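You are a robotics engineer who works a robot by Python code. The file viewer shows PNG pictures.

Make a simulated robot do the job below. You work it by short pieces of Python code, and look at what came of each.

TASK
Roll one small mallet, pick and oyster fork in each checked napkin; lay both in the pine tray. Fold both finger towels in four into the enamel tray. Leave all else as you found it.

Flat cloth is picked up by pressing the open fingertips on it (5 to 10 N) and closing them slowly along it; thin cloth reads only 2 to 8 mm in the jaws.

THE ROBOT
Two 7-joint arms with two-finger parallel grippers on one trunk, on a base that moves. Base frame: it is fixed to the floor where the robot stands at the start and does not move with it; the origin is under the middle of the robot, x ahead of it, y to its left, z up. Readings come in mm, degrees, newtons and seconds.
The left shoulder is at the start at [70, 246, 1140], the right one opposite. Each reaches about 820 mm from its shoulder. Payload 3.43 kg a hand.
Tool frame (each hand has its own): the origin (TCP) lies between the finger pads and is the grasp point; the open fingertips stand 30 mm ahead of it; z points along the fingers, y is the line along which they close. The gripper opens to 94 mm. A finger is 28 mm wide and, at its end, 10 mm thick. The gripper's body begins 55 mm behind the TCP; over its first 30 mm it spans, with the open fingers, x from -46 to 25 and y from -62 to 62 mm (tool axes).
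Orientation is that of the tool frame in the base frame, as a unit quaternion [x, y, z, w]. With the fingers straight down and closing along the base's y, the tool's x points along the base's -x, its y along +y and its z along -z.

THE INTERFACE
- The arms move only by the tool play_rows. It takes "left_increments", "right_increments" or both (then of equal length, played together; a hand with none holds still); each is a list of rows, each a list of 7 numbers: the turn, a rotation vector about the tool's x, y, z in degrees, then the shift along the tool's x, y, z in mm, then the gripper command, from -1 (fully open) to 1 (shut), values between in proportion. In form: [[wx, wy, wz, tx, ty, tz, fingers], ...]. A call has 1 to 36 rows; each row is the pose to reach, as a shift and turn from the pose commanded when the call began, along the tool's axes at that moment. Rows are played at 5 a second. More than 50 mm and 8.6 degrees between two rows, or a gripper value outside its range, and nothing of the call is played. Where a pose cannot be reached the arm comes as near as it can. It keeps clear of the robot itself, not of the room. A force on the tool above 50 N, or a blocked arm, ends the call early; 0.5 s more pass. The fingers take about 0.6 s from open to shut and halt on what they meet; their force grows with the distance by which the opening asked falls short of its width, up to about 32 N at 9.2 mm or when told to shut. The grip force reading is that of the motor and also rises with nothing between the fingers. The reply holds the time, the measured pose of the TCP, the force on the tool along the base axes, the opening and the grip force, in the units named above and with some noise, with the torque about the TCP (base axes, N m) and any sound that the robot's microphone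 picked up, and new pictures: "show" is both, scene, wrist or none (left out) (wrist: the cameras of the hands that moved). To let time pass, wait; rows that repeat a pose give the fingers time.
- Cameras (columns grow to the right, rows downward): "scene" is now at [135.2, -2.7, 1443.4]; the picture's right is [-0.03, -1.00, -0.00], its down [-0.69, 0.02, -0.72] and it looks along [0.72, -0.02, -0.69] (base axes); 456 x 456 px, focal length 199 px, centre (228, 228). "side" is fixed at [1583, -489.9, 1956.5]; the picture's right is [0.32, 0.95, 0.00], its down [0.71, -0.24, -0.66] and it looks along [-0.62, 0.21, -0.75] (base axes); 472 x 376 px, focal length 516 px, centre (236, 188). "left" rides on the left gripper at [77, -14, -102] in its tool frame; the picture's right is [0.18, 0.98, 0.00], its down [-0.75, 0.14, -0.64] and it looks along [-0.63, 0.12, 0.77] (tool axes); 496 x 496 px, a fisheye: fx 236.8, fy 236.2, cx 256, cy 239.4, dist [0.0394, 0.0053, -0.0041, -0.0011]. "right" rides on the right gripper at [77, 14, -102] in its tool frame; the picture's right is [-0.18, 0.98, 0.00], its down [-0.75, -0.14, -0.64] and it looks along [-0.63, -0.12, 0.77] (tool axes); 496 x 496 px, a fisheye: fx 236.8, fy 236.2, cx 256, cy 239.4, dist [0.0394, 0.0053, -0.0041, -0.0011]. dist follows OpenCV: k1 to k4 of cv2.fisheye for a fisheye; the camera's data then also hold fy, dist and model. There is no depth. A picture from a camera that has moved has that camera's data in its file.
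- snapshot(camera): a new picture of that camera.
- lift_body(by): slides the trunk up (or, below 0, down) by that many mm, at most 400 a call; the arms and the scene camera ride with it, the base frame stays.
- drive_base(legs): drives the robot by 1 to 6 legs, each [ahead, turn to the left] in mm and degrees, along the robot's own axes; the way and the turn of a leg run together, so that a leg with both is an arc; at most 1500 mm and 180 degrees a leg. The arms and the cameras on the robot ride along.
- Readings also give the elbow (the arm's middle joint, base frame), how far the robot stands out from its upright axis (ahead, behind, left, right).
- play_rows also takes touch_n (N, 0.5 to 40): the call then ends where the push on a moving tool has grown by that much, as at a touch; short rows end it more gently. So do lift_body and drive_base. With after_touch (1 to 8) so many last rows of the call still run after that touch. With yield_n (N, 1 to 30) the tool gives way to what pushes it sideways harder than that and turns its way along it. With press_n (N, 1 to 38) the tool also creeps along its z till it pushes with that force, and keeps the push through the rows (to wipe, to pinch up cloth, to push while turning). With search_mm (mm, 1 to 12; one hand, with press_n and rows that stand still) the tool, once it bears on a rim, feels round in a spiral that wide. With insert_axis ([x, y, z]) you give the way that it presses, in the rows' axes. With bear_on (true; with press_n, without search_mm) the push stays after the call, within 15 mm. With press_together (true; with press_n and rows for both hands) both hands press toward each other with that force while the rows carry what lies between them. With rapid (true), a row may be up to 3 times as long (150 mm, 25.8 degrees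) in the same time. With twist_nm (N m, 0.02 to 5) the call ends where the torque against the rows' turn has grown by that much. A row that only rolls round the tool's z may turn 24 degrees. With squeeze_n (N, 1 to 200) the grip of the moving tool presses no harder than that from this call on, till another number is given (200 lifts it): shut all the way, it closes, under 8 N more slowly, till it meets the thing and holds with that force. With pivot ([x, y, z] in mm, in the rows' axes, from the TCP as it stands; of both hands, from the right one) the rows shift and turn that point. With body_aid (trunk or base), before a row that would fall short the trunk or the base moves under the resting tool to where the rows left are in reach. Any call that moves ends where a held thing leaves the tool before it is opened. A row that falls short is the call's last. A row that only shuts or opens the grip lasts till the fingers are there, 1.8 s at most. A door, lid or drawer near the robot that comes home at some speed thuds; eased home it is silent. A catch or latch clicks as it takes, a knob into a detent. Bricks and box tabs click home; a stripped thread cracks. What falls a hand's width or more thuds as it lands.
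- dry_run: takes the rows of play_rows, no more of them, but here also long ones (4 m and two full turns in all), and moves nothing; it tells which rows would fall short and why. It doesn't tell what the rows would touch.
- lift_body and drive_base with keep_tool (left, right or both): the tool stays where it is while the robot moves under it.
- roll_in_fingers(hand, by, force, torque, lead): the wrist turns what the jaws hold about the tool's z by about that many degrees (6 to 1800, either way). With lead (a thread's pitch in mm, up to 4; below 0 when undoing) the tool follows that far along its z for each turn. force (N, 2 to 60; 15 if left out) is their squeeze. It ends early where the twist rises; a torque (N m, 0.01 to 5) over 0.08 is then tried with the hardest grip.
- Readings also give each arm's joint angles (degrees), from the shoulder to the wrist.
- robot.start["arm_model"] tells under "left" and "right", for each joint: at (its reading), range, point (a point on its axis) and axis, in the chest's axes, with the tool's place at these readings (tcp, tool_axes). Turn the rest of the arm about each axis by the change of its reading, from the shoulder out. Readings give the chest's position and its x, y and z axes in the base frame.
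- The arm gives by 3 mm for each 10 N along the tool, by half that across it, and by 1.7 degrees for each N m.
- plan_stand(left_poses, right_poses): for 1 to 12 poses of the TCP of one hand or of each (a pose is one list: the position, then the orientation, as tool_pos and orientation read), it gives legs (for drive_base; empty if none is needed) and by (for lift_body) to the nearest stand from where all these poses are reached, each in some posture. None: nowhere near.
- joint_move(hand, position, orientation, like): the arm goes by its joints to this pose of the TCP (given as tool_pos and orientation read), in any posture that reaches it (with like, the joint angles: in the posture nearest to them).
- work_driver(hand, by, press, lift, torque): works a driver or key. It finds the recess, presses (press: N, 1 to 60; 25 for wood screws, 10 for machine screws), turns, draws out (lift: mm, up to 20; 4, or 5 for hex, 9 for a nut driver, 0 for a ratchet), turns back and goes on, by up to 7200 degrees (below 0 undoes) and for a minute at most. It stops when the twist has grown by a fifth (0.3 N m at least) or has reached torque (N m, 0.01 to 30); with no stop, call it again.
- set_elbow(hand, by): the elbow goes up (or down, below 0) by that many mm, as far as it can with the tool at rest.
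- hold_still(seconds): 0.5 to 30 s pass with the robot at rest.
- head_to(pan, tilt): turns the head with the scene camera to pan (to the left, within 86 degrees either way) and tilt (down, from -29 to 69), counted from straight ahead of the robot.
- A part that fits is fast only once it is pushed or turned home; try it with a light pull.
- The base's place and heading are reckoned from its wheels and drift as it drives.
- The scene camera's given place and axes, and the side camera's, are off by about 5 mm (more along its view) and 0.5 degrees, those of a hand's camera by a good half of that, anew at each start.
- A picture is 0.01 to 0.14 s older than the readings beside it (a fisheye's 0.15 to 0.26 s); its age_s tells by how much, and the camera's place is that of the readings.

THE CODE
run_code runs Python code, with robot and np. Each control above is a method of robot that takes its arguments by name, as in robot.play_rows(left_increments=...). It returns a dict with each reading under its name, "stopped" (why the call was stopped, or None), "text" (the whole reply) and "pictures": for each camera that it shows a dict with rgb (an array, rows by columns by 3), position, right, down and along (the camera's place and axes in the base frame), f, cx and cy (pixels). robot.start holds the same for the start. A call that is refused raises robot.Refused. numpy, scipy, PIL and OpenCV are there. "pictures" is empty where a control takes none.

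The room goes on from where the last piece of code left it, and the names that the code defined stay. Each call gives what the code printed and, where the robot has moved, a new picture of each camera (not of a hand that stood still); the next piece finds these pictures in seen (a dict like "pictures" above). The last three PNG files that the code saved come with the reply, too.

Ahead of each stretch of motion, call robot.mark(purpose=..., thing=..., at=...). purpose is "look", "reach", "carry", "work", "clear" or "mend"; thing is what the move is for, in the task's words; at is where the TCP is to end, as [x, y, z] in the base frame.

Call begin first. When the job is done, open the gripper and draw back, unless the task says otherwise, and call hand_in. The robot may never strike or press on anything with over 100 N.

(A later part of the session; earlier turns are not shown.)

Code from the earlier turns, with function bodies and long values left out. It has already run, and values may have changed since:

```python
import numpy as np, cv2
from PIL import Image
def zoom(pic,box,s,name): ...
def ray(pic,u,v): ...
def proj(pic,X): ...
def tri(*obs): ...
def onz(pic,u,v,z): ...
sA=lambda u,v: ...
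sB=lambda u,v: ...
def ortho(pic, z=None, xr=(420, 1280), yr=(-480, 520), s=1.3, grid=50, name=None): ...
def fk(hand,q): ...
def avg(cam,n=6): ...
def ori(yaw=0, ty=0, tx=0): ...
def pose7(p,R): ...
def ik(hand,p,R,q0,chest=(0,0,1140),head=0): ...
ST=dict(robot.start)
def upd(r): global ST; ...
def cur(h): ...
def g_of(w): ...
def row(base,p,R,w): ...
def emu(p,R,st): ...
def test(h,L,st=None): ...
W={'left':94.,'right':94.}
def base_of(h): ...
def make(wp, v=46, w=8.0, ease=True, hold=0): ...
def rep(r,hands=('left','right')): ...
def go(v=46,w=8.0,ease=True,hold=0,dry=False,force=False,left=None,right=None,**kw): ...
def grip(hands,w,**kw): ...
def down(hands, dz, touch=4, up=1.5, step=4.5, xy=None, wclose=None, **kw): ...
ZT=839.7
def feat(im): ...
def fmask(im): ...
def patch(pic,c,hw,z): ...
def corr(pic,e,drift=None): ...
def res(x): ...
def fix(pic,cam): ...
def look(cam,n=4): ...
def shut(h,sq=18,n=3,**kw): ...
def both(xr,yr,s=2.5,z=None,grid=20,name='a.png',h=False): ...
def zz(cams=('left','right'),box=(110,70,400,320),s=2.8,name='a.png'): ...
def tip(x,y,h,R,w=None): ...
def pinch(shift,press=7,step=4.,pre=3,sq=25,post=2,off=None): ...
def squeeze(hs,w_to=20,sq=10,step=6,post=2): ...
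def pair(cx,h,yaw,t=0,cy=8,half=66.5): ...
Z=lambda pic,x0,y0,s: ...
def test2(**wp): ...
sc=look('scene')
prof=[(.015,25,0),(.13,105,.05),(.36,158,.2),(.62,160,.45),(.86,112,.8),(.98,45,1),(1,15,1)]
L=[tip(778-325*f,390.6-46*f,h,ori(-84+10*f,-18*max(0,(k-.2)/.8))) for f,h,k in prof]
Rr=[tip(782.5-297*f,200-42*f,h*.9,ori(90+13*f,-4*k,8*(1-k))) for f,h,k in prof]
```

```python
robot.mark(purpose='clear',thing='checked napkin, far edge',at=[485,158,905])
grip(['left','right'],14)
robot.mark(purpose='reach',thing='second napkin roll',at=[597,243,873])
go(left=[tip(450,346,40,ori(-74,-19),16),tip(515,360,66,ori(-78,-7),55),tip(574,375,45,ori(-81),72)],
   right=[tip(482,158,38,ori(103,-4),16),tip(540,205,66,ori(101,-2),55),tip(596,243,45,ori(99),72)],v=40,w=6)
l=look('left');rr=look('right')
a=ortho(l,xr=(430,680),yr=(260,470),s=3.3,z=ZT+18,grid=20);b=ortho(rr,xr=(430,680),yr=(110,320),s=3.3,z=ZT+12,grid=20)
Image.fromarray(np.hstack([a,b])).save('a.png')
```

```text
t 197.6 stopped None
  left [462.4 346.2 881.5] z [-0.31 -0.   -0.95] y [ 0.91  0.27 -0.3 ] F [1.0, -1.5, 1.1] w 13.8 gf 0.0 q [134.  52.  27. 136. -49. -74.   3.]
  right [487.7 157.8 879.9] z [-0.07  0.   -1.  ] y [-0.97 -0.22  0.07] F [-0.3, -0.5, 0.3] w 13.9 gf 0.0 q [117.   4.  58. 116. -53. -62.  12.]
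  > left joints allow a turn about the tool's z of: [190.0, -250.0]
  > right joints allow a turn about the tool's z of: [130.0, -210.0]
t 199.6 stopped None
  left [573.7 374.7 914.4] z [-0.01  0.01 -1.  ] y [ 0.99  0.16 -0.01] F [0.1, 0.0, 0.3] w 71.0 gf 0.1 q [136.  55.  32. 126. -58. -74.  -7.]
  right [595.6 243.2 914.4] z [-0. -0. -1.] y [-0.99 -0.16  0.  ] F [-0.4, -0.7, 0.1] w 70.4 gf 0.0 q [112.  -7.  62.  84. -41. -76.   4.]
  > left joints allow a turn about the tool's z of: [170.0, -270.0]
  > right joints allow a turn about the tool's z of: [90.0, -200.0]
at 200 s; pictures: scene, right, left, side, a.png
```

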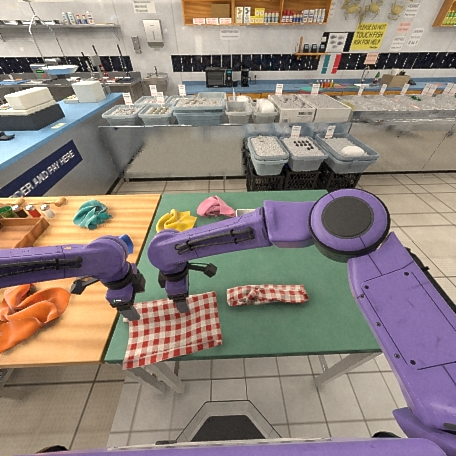

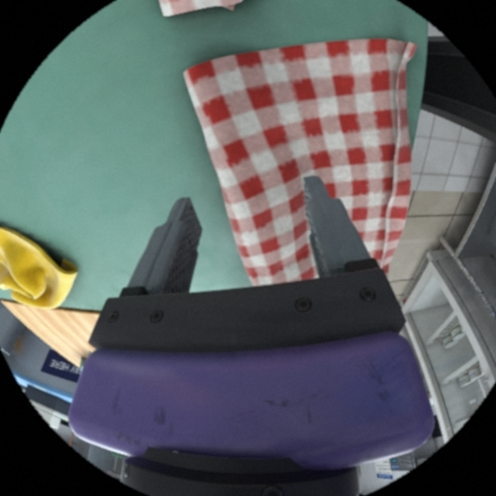

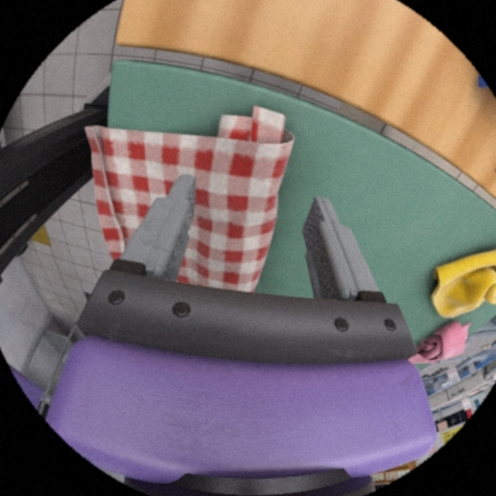

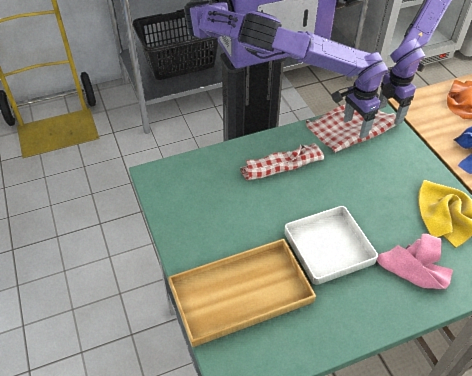

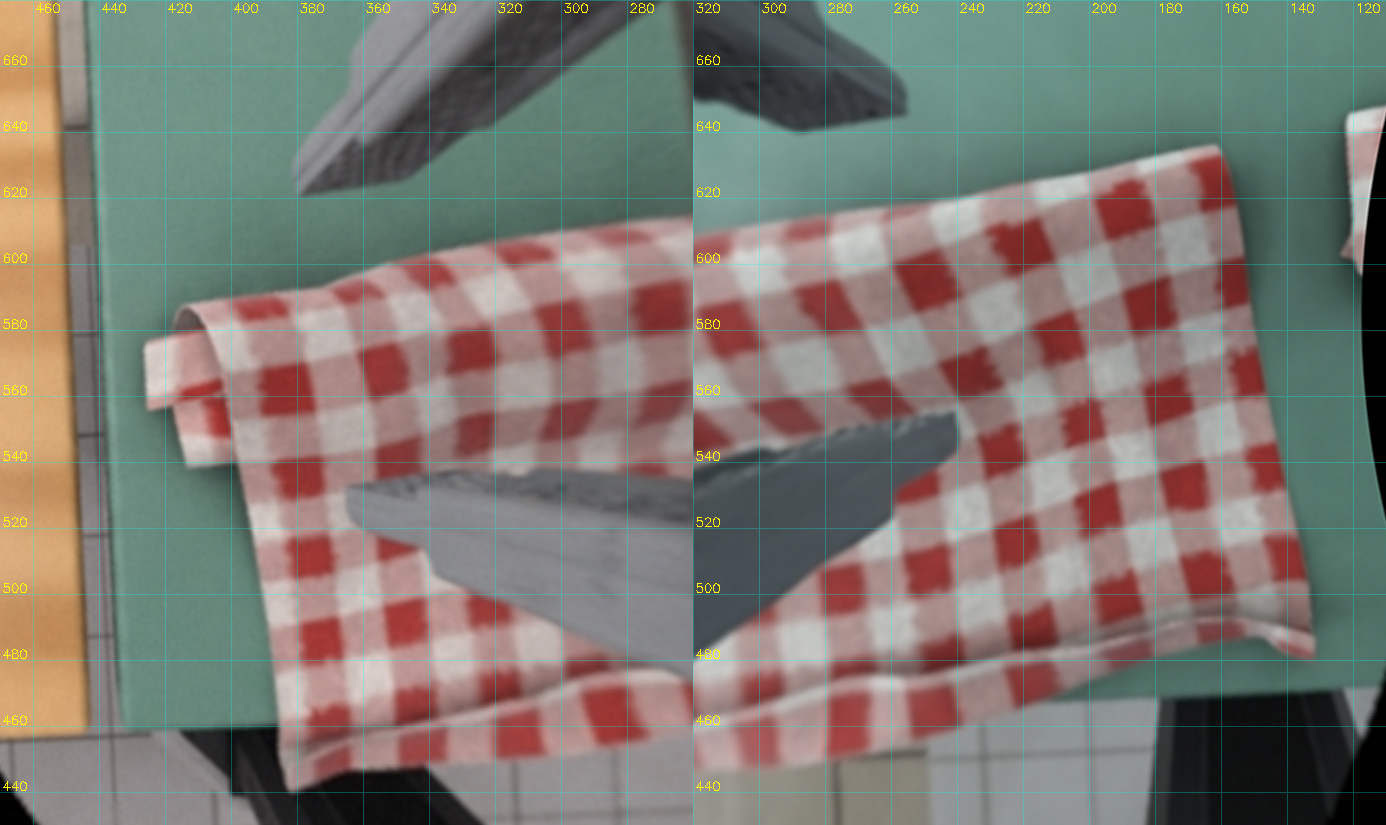

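```python
go(left=[tip(572,374,3.2,ori(-80.5),70)],right=[tip(596,243,3.2,ori(99.5),70)],v=25,touch_n=6)
if ST['stopped'] is None:
    r=upd(robot.play_rows(left_increments=[[0,0,0,0,0,0,1]],right_increments=[[0,0,0,0,0,0,1]],squeeze_n=9));W.update(left=0,right=0);rep(r)
    zz(box=(60,40,440,320),s=2.1)
```

```text
t 201.9 stopped None
  left [572.  374.8 873.5] z [ 0. -0. -1.] y [0.98 0.17 0.  ] F [0.0, 0.3, 0.4] w 71.0 gf 0.1 q [130.  54.  30. 126. -66. -67.  -6.]
  right [596.7 243.3 873.1] z [-0.  0. -1.] y [-0.99 -0.16  0.  ] F [0.1, 0.1, -0.3] w 70.4 gf 0.0 q [108.  -9.  59.  83. -45. -71.   3.]
  > left joints allow a turn about the tool's z of: [170.0, -280.0]
  > right joints allow a turn about the tool's z of: [90.0, -190.0]
t 205.4 stopped None
  left [571.3 374.6 874. ] z [ 0. -0. -1.] y [0.98 0.17 0.  ] F [-0.2, 0.5, 3.4] w 38.2 gf 8.7 q [131.  54.  30. 126. -66. -67.  -6.]
  right [596.5 243.2 874.2] z [ 0.  0. -1.] y [-0.99 -0.16 -0.  ] F [1.2, -0.3, 2.0] w 25.3 gf 6.7 q [108.  -9.  59.  83. -45. -72.   3.]
  > left joints allow a turn about the tool's z of: [170.0, -280.0]
  > right joints allow a turn about the tool's z of: [90.0, -190.0]
at 206 s; pictures: scene, right, left, side, a.png
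```

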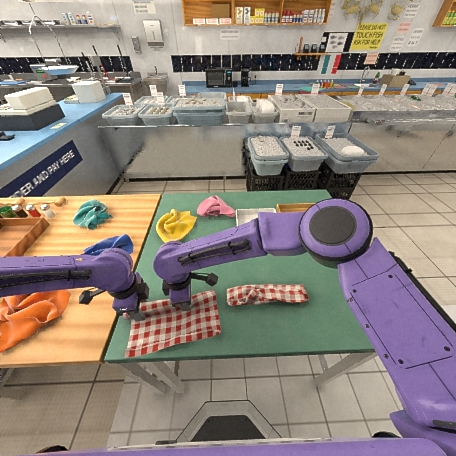

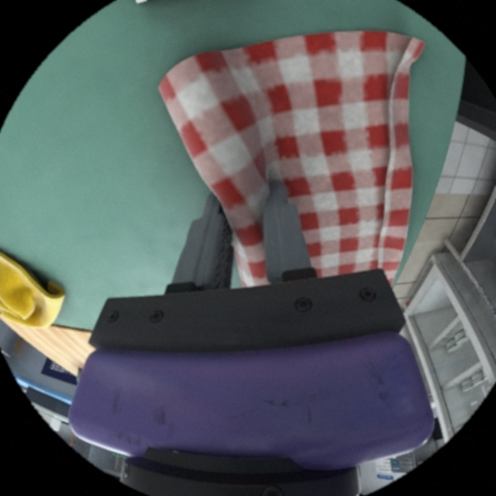

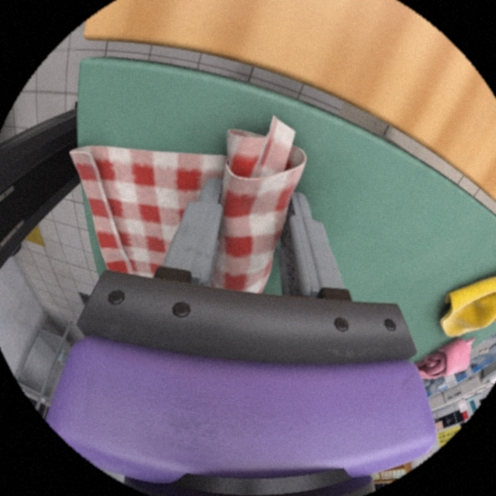

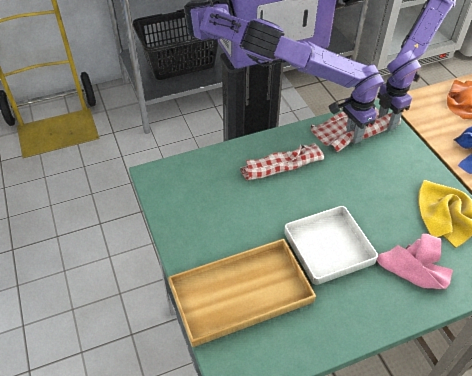

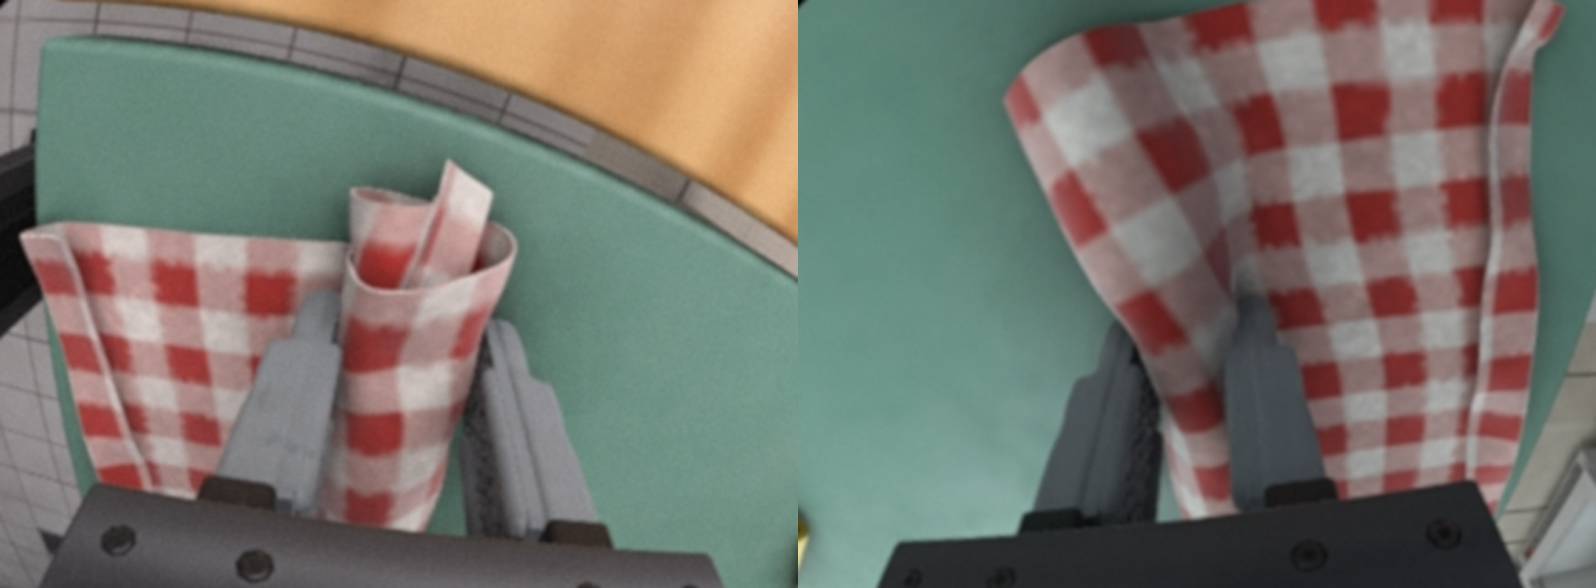

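```python
pl,pr=cur('left')[0],cur('right')[0];half=np.linalg.norm(pl-pr)/2;y0=np.degrees(np.arctan2(pr[0]-pl[0],pl[1]-pr[1]));print(half,y0,(pl+pr)/2)
def pair2(cx,cy,h,yaw,t=0,dyaw=0):
    c,s=np.cos(np.radians(yaw)),np.sin(np.radians(yaw))
    return tip(cx-half*s,cy+half*c,h,ori(-90+yaw+dyaw,t)),tip(cx+half*s,cy-half*c,h,ori(90+yaw+dyaw,t))
dy=9.5-y0
wp=[pair2(586,309,25,y0,dyaw=dy),pair2(635,311,100,7,dyaw=dy),pair2(712,308,142,4,dyaw=dy),pair2(706,308,118,4,dyaw=dy),pair2(668,307,66,4,dyaw=dy),pair2(622,305,22,4,dyaw=dy),pair2(592,304,5.5,4,dyaw=dy)]
ok=go(left=[a for a,b in wp],right=[b for a,b in wp],v=26,dry=True)
if ok:
    robot.mark(purpose='work',thing='second napkin roll: wind the loose end underneath',at=[597,237,875])
    go(left=[a for a,b in wp],right=[b for a,b in wp],v=26)
    zoom(avg('side',3),(290,70,450,200),7,'b.png')
    l=look('left',2);rr=look('right',2)
    a=ortho(l,xr=(530,760),yr=(260,470),s=3.3,z=ZT+2,grid=20);b=ortho(rr,xr=(530,760),yr=(110,320),s=3.3,z=ZT+2,grid=20)
    Image.fromarray(np.hstack([a,b])).save('a.png')
```

```text
66.8973841043131 10.856413348062262 [583.9 308.9 874.1]
17 every row is in reach
t 212.8 stopped None
  left [588.2 370.6 874.8] z [ 0.01  0.   -1.  ] y [1.   0.04 0.01] F [1.0, 0.6, 1.7] w 38.2 gf 9.0 q [128.  52.  33. 122. -64. -67. -15.]
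  right [596.5 237.7 875.1] z [ 0.  0. -1.] y [-1.   -0.05 -0.  ] F [0.1, -0.1, 1.4] w 23.0 gf 5.9 q [110.  -9.  58.  84. -44. -70.   9.]
  > left joints allow a turn about the tool's z of: [160.0, -280.0]
  > right joints allow a turn about the tool's z of: [90.0, -200.0]
at 214 s; pictures: scene, right, left, side, b.png, a.png
```

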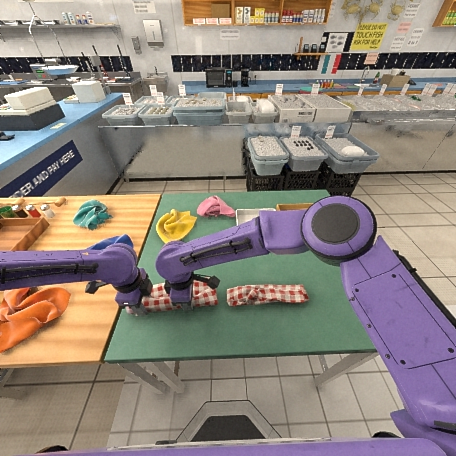

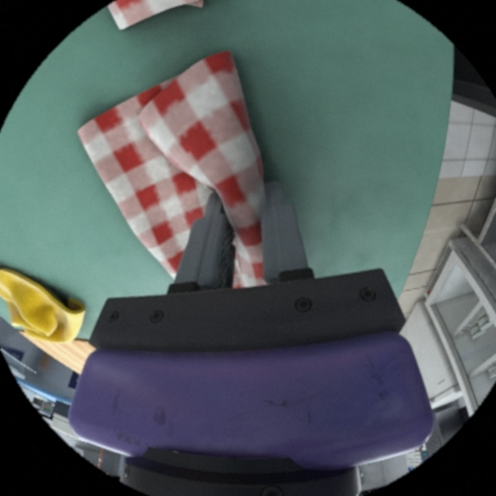

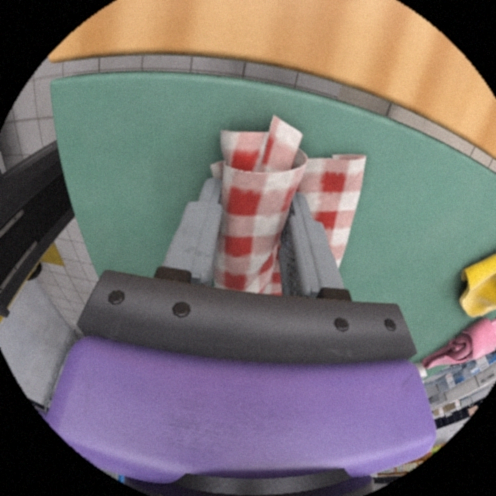

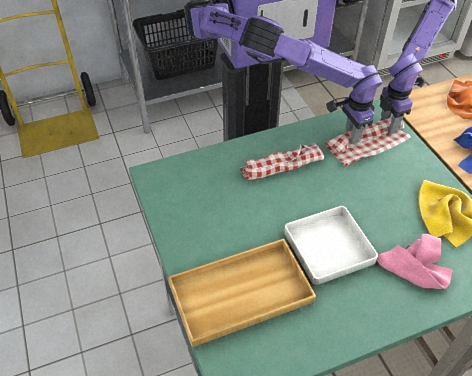

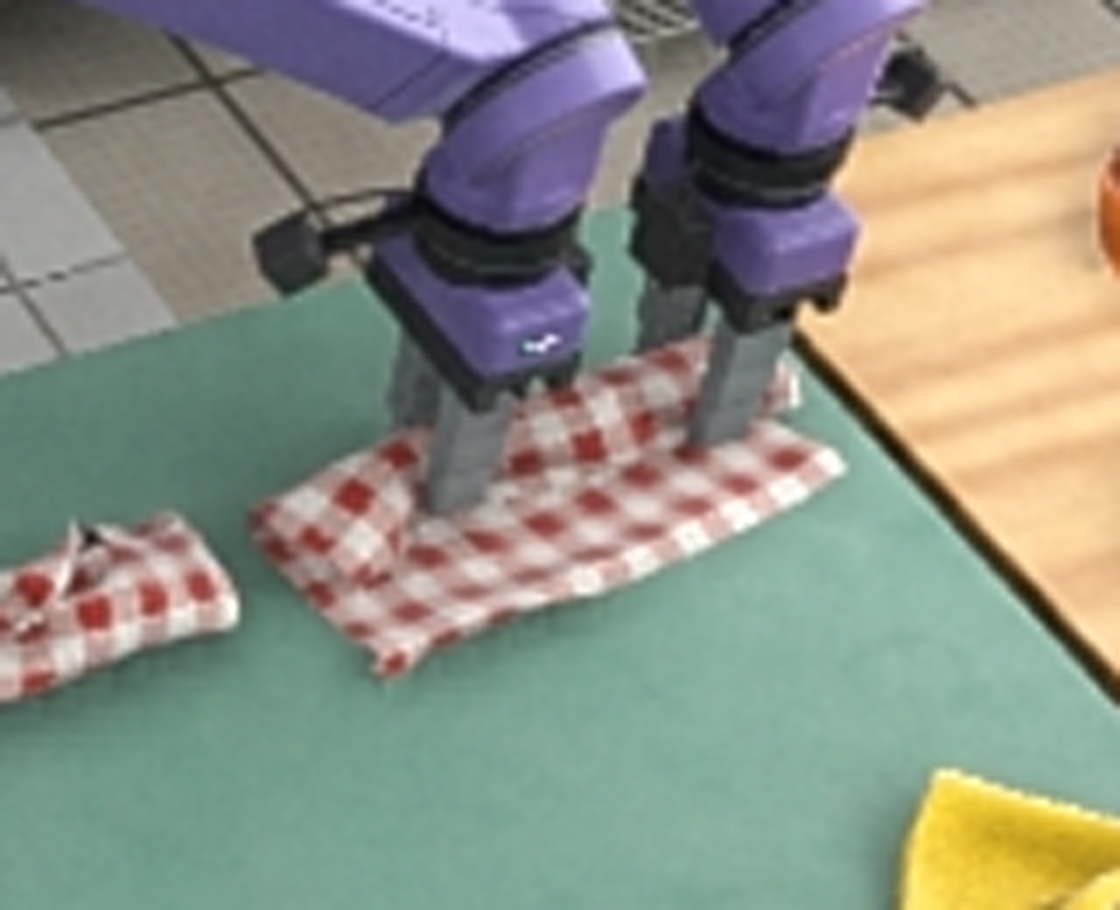

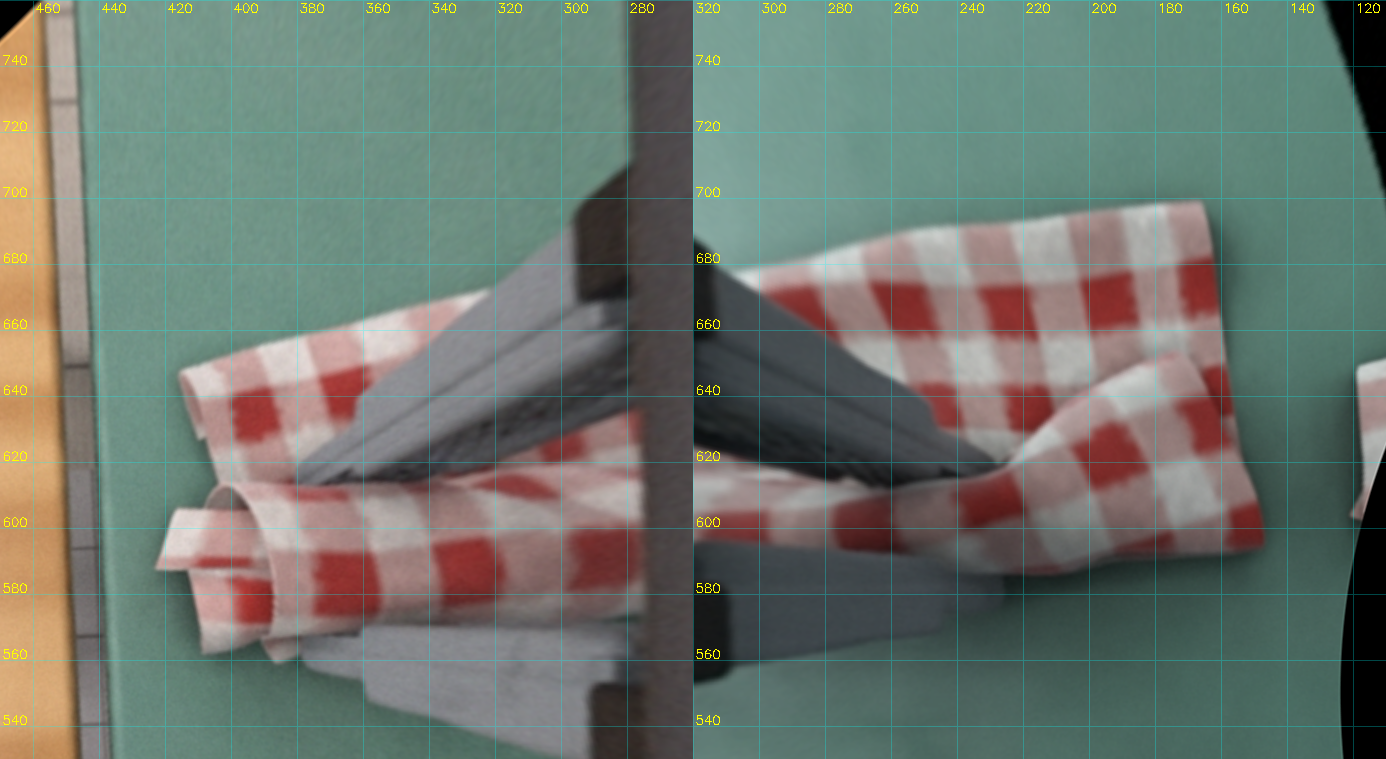

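```python
robot.mark(purpose='clear',thing='second napkin roll',at=[597,237,910])
r=upd(robot.play_rows(left_increments=[[0,0,0,0,0,0,g_of(52)]],right_increments=[[0,0,0,0,0,0,g_of(46)]],squeeze_n=200));W.update(left=52,right=46)
robot.mark(purpose='reach',thing='checked napkin, loose end',at=[675,205,875])
go(left=[tip(589,371,38,ori(-87),52),tip(614,385,52,ori(-80),36),tip(638,393,34,ori(-75),26)],
   right=[tip(597,237,38,ori(93),46),tip(640,220,52,ori(95),36),tip(675,206,34,ori(96),28)],v=30)
l=look('left');rr=look('right')
a=ortho(l,xr=(530,760),yr=(260,470),s=3.3,z=ZT+2,grid=20);b=ortho(rr,xr=(530,760),yr=(110,320),s=3.3,z=ZT+2,grid=20)
Image.fromarray(np.hstack([a,b])).save('a.png')
```

```text
t 216.4 stopped None
  left [637.9 392.9 903.9] z [ 0.  0. -1.] y [0.96 0.26 0.  ] F [0.1, 0.1, 0.5] w 27.2 gf 0.0 q [129.  49.  34. 112. -54. -71. -12.]
  right [674.1 205.6 904.1] z [-0. -0. -1.] y [-0.99 -0.1   0.  ] F [0.1, 0.3, 0.1] w 29.4 gf 0.0 q [107.  -3.  60.  74. -40. -79.  -4.]
  > left joints allow a turn about the tool's z of: [170.0, -260.0]
  > right joints allow a turn about the tool's z of: [140.0, -190.0]
at 216 s; pictures: scene, right, left, side, a.png
```

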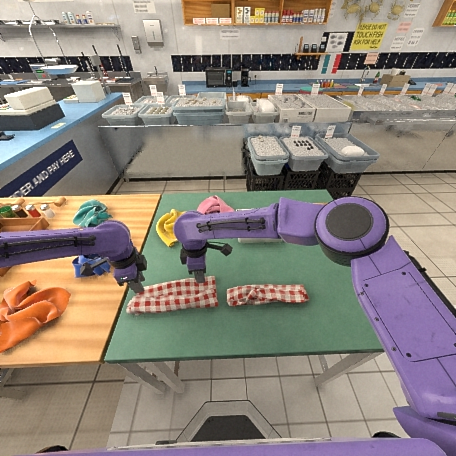

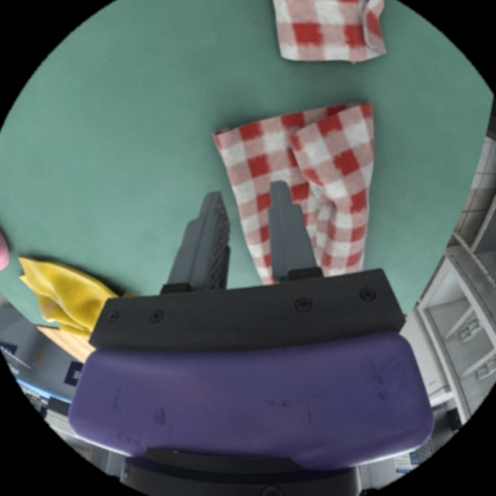

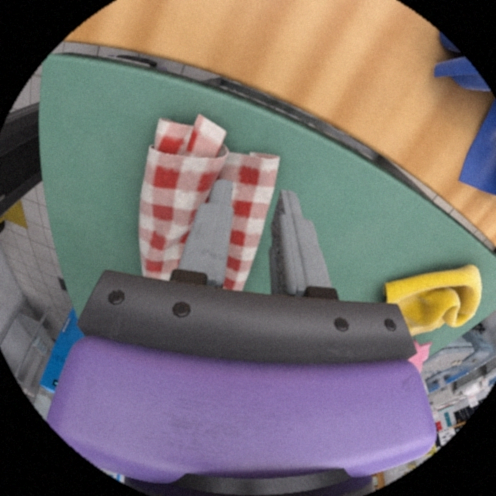

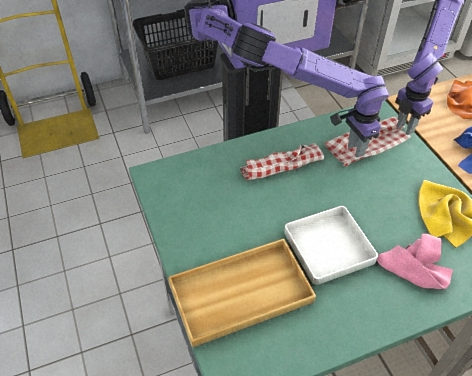

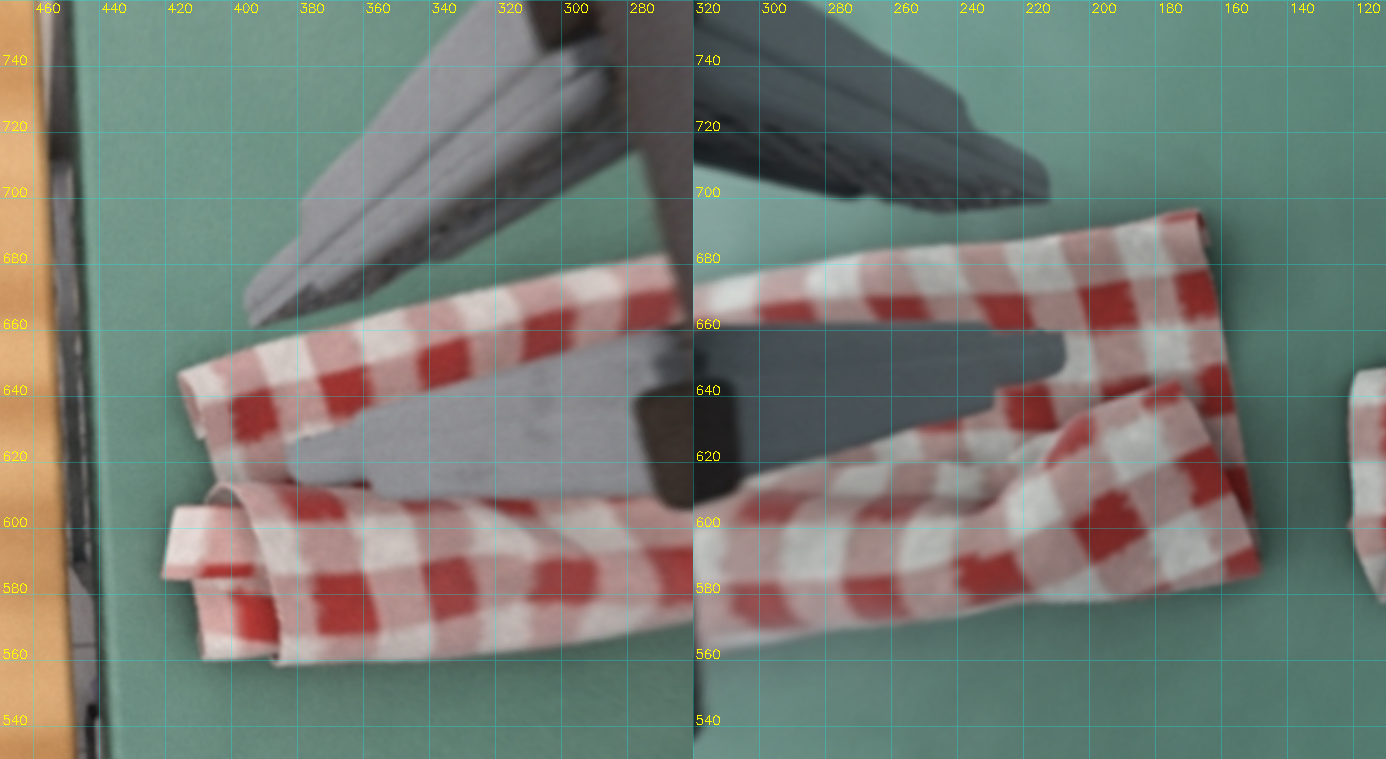

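```python
go(left=[tip(636.5,393,6.5,ori(-75),25)],right=[tip(671,206,6.5,ori(96),28)],v=25)
robot.mark(purpose='work',thing='checked napkin: pinch the loose end',at=[663,205,871])
r=pinch({'left':(-8,-2),'right':(-8,-1)},post=1)
if r['stopped']: shut(['left','right'],sq=25,n=1)
zz(box=(60,20,440,320),s=2.1,name='b.png')
```

```text
t 217.5 stopped None
  left [635.8 393.  875.8] z [-0.  0. -1.] y [0.96 0.26 0.  ] F [0.1, 0.2, 0.0] w 24.2 gf 0.1 q [126.  48.  33. 111. -57. -67. -12.]
  right [671.1 206.  876. ] z [-0. -0. -1.] y [-0.99 -0.1   0.  ] F [0.3, 0.0, 0.3] w 29.4 gf 0.0 q [105.  -4.  58.  73. -42. -76.  -5.]
  > left joints allow a turn about the tool's z of: [170.0, -270.0]
  > right joints allow a turn about the tool's z of: [140.0, -180.0]
t 219.9 stopped None
  left [629.7 390.  871.5] z [ 0. -0. -1.] y [0.97 0.26 0.  ] F [2.1, -3.1, 6.7] w 1.8 gf 31.9 q [126.  48.  33. 112. -59. -65. -12.]
  right [663.6 206.7 871. ] z [ 0.01  0.01 -1.  ] y [-0.99 -0.1  -0.01] F [1.1, 3.7, 6.7] w 2.2 gf 32.2 q [105.  -4.  57.  75. -44. -73.  -4.]
  > left joints allow a turn about the tool's z of: [170.0, -270.0]
  > right joints allow a turn about the tool's z of: [130.0, -180.0]
at 220 s; pictures: scene, right, left, side, b.png
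```

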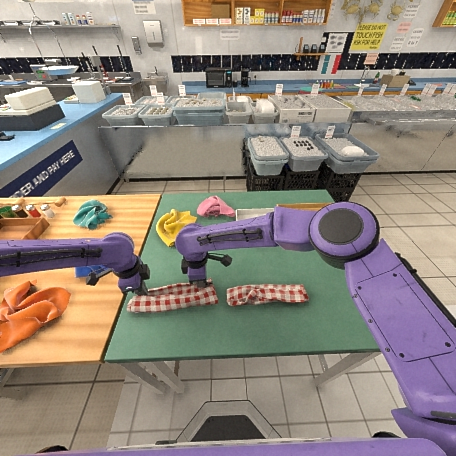

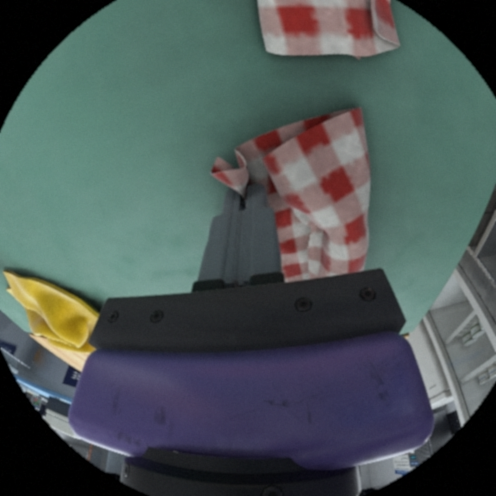

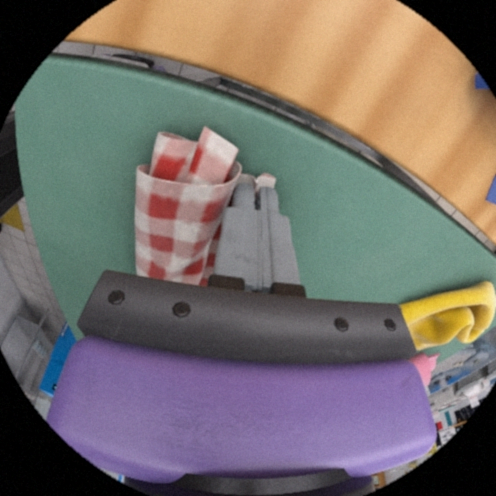

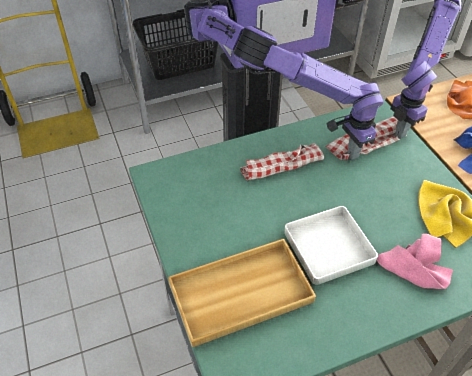

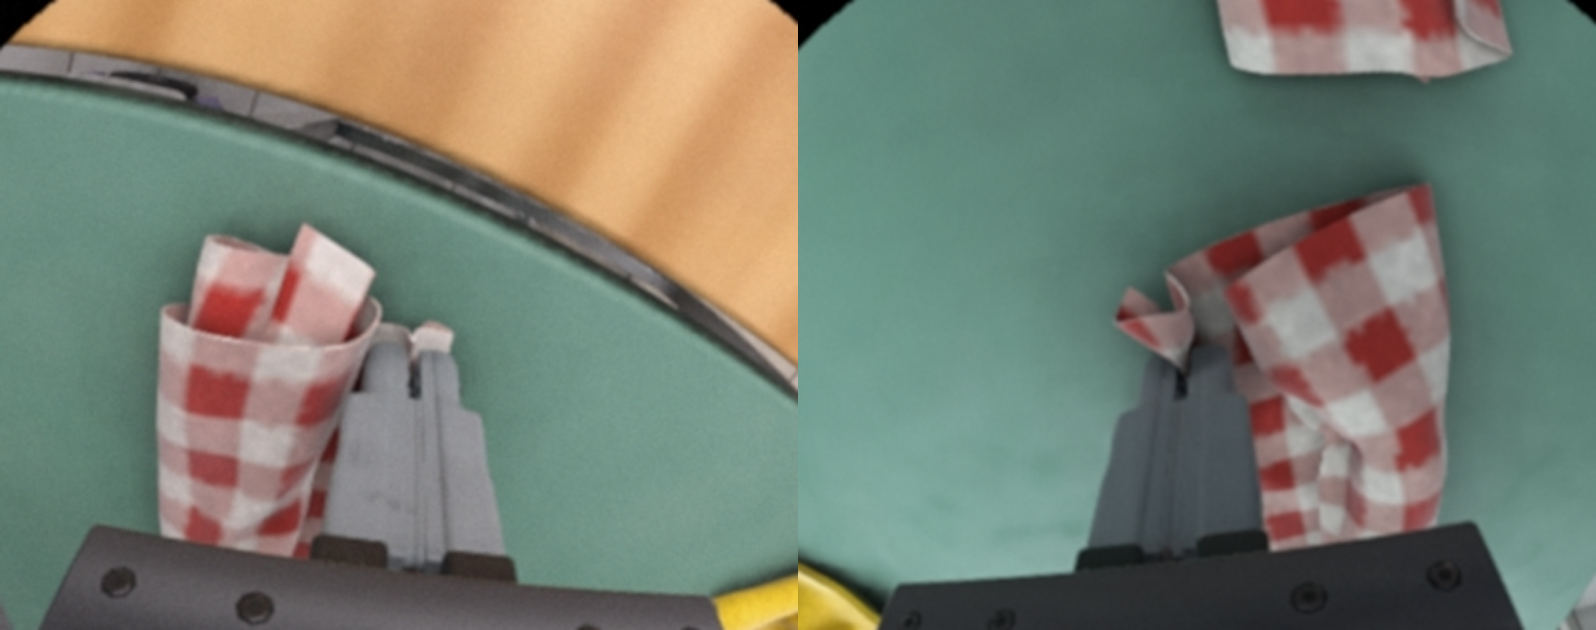

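```python
L=[tip(625,388,20,ori(-77,2)),tip(606,386,38,ori(-79,6)),tip(578,383,44,ori(-80,8)),tip(548,380,38,ori(-81,7)),tip(526,378,26,ori(-81,5))]
Rr=[tip(658,209,22,ori(97,2)),tip(640,207,48,ori(98,7)),tip(610,204,55,ori(99,13)),tip(577,201,40,ori(99,18)),tip(553,198,17,ori(99,20))]
robot.mark(purpose='work',thing='checked napkin: wind the loose end over the roll',at=[543,198,885])
go(left=L,right=Rr,v=18,w=5)
zz(box=(60,20,440,320),s=2.1,name='b.png');zoom(avg('side',3),(290,70,450,200),7,'a.png')
```

```text
t 222.7 stopped None
  left [523.1 379.6 892.5] z [ 0.08 -0.   -1.  ] y [0.99 0.15 0.08] F [-0.5, 0.2, 0.0] w 1.8 gf 31.8 q [145.  64.  20. 140. -75. -70.  -0.]
  right [543.2 197.4 882.2] z [ 0.33 -0.01 -0.94] y [-0.93 -0.16 -0.33] F [0.4, 0.7, 0.1] w 2.2 gf 32.0 q [128. -12.  54. 111. -69. -56.  33.]
  > left joints allow a turn about the tool's z of: [170.0, -300.0]
  > right joints allow a turn about the tool's z of: [30.0, -210.0]
at 223 s; pictures: scene, right, left, side, b.png, a.png
```

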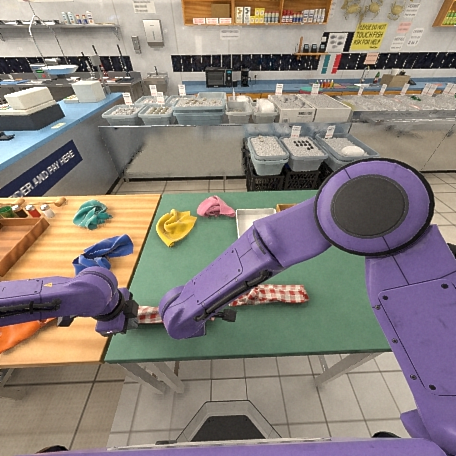

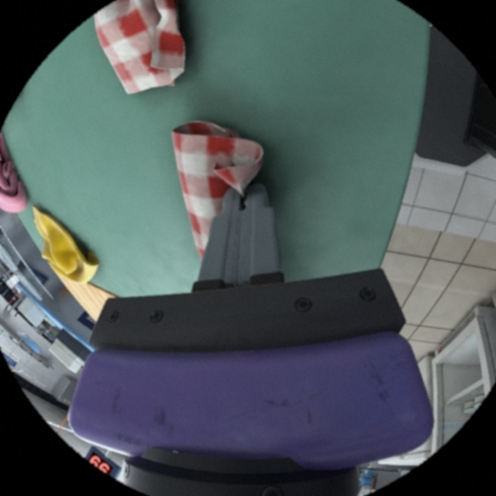

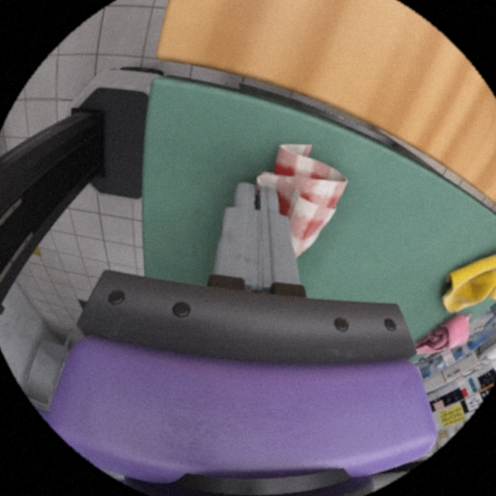

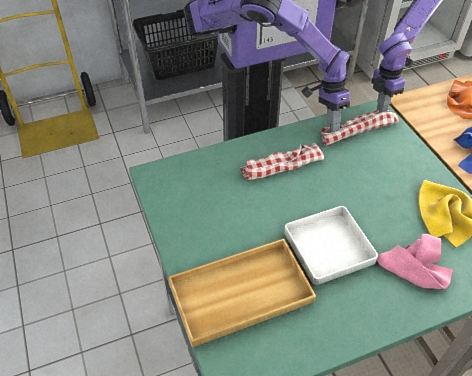

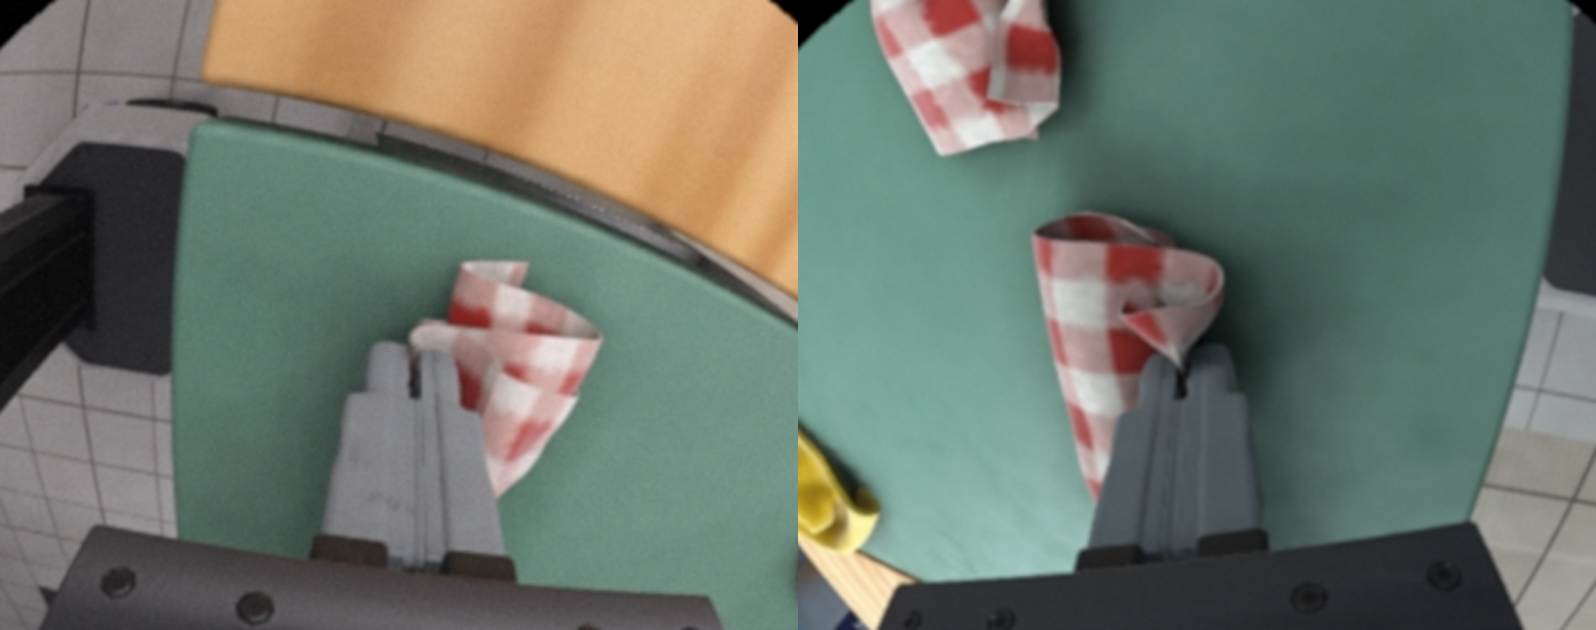

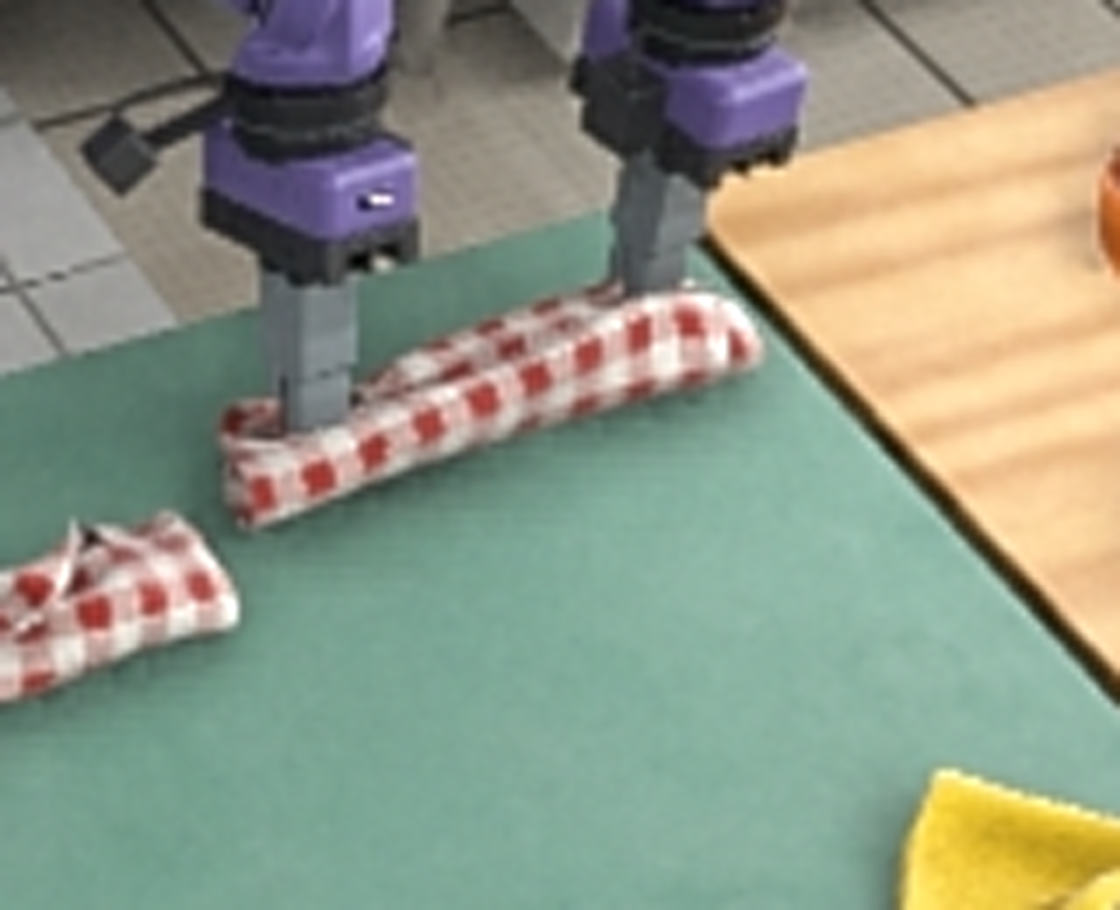

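```python
go(left=[tip(517,378,13,ori(-81,1))],right=[tip(548,198,11,ori(99,20))],v=8)
robot.mark(purpose='clear',thing='second napkin roll',at=[560,240,935])
grip(['left','right'],13)
go(left=[tip(508,377,40,ori(-81,-1),15),tip(535,372,70,ori(-81,0),66)],right=[tip(534,198,36,ori(99,18),15),tip(565,236,70,ori(99,2),66)],v=30,w=6)
l=look('left');rr=look('right')
a=ortho(l,xr=(470,670),yr=(260,470),s=3.3,z=ZT+18,grid=20);b=ortho(rr,xr=(470,670),yr=(110,320),s=3.3,z=ZT+15,grid=20)
Image.fromarray(np.hstack([a,b])).save('a.png');zoom(avg('side',4),(290,80,430,180),8,'b.png');zz(box=(100,20,400,300),s=2.6,name='c.png')
```

```text
t 224.1 stopped None
  left [516.1 377.3 882.8] z [ 0.02  0.   -1.  ] y [0.99 0.16 0.02] F [-0.3, 0.1, 0.1] w 1.8 gf 32.1 q [142.  61.  21. 138. -72. -69.  -1.]
  right [537.5 197.2 878.9] z [ 0.34  0.   -0.94] y [-0.93 -0.15 -0.34] F [0.4, 0.7, 0.0] w 2.2 gf 31.4 q [128. -13.  54. 112. -71. -55.  36.]
  > left joints allow a turn about the tool's z of: [170.0, -290.0]
  > right joints allow a turn about the tool's z of: [30.0, -210.0]
t 224.7 stopped None
  left [515.9 377.9 882.6] z [ 0.02  0.   -1.  ] y [0.99 0.16 0.02] F [0.1, 0.3, 0.3] w 12.8 gf 0.1 q [142.  61.  21. 138. -72. -69.  -1.]
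  right [537.3 197.7 879. ] z [ 0.34  0.   -0.94] y [-0.93 -0.15 -0.34] F [0.2, 0.5, 0.1] w 13.1 gf 0.0 q [128. -13.  54. 112. -70. -55.  35.]
  > left joints allow a turn about the tool's z of: [170.0, -290.0]
  > right joints allow a turn about the tool's z of: [30.0, -210.0]
t 226.5 stopped None
  left [534.9 371.5 940. ] z [-0.01 -0.   -1.  ] y [ 0.99  0.16 -0.01] F [-0.3, -0.1, -0.2] w 65.9 gf 0.0 q [149.  59.  25. 135. -55. -77.  -5.]
  right [563.4 235.6 938.8] z [ 0.03 -0.   -1.  ] y [-0.99 -0.16 -0.03] F [0.0, 0.0, -0.3] w 66.2 gf 0.0 q [120.  -6.  63.  94. -40. -73.   9.]
  > left joints allow a turn about the tool's z of: [180.0, -270.0]
  > right joints allow a turn about the tool's z of: [80.0, -210.0]
at 226 s; pictures: scene, right, left, side, a.png, b.png, c.png
```

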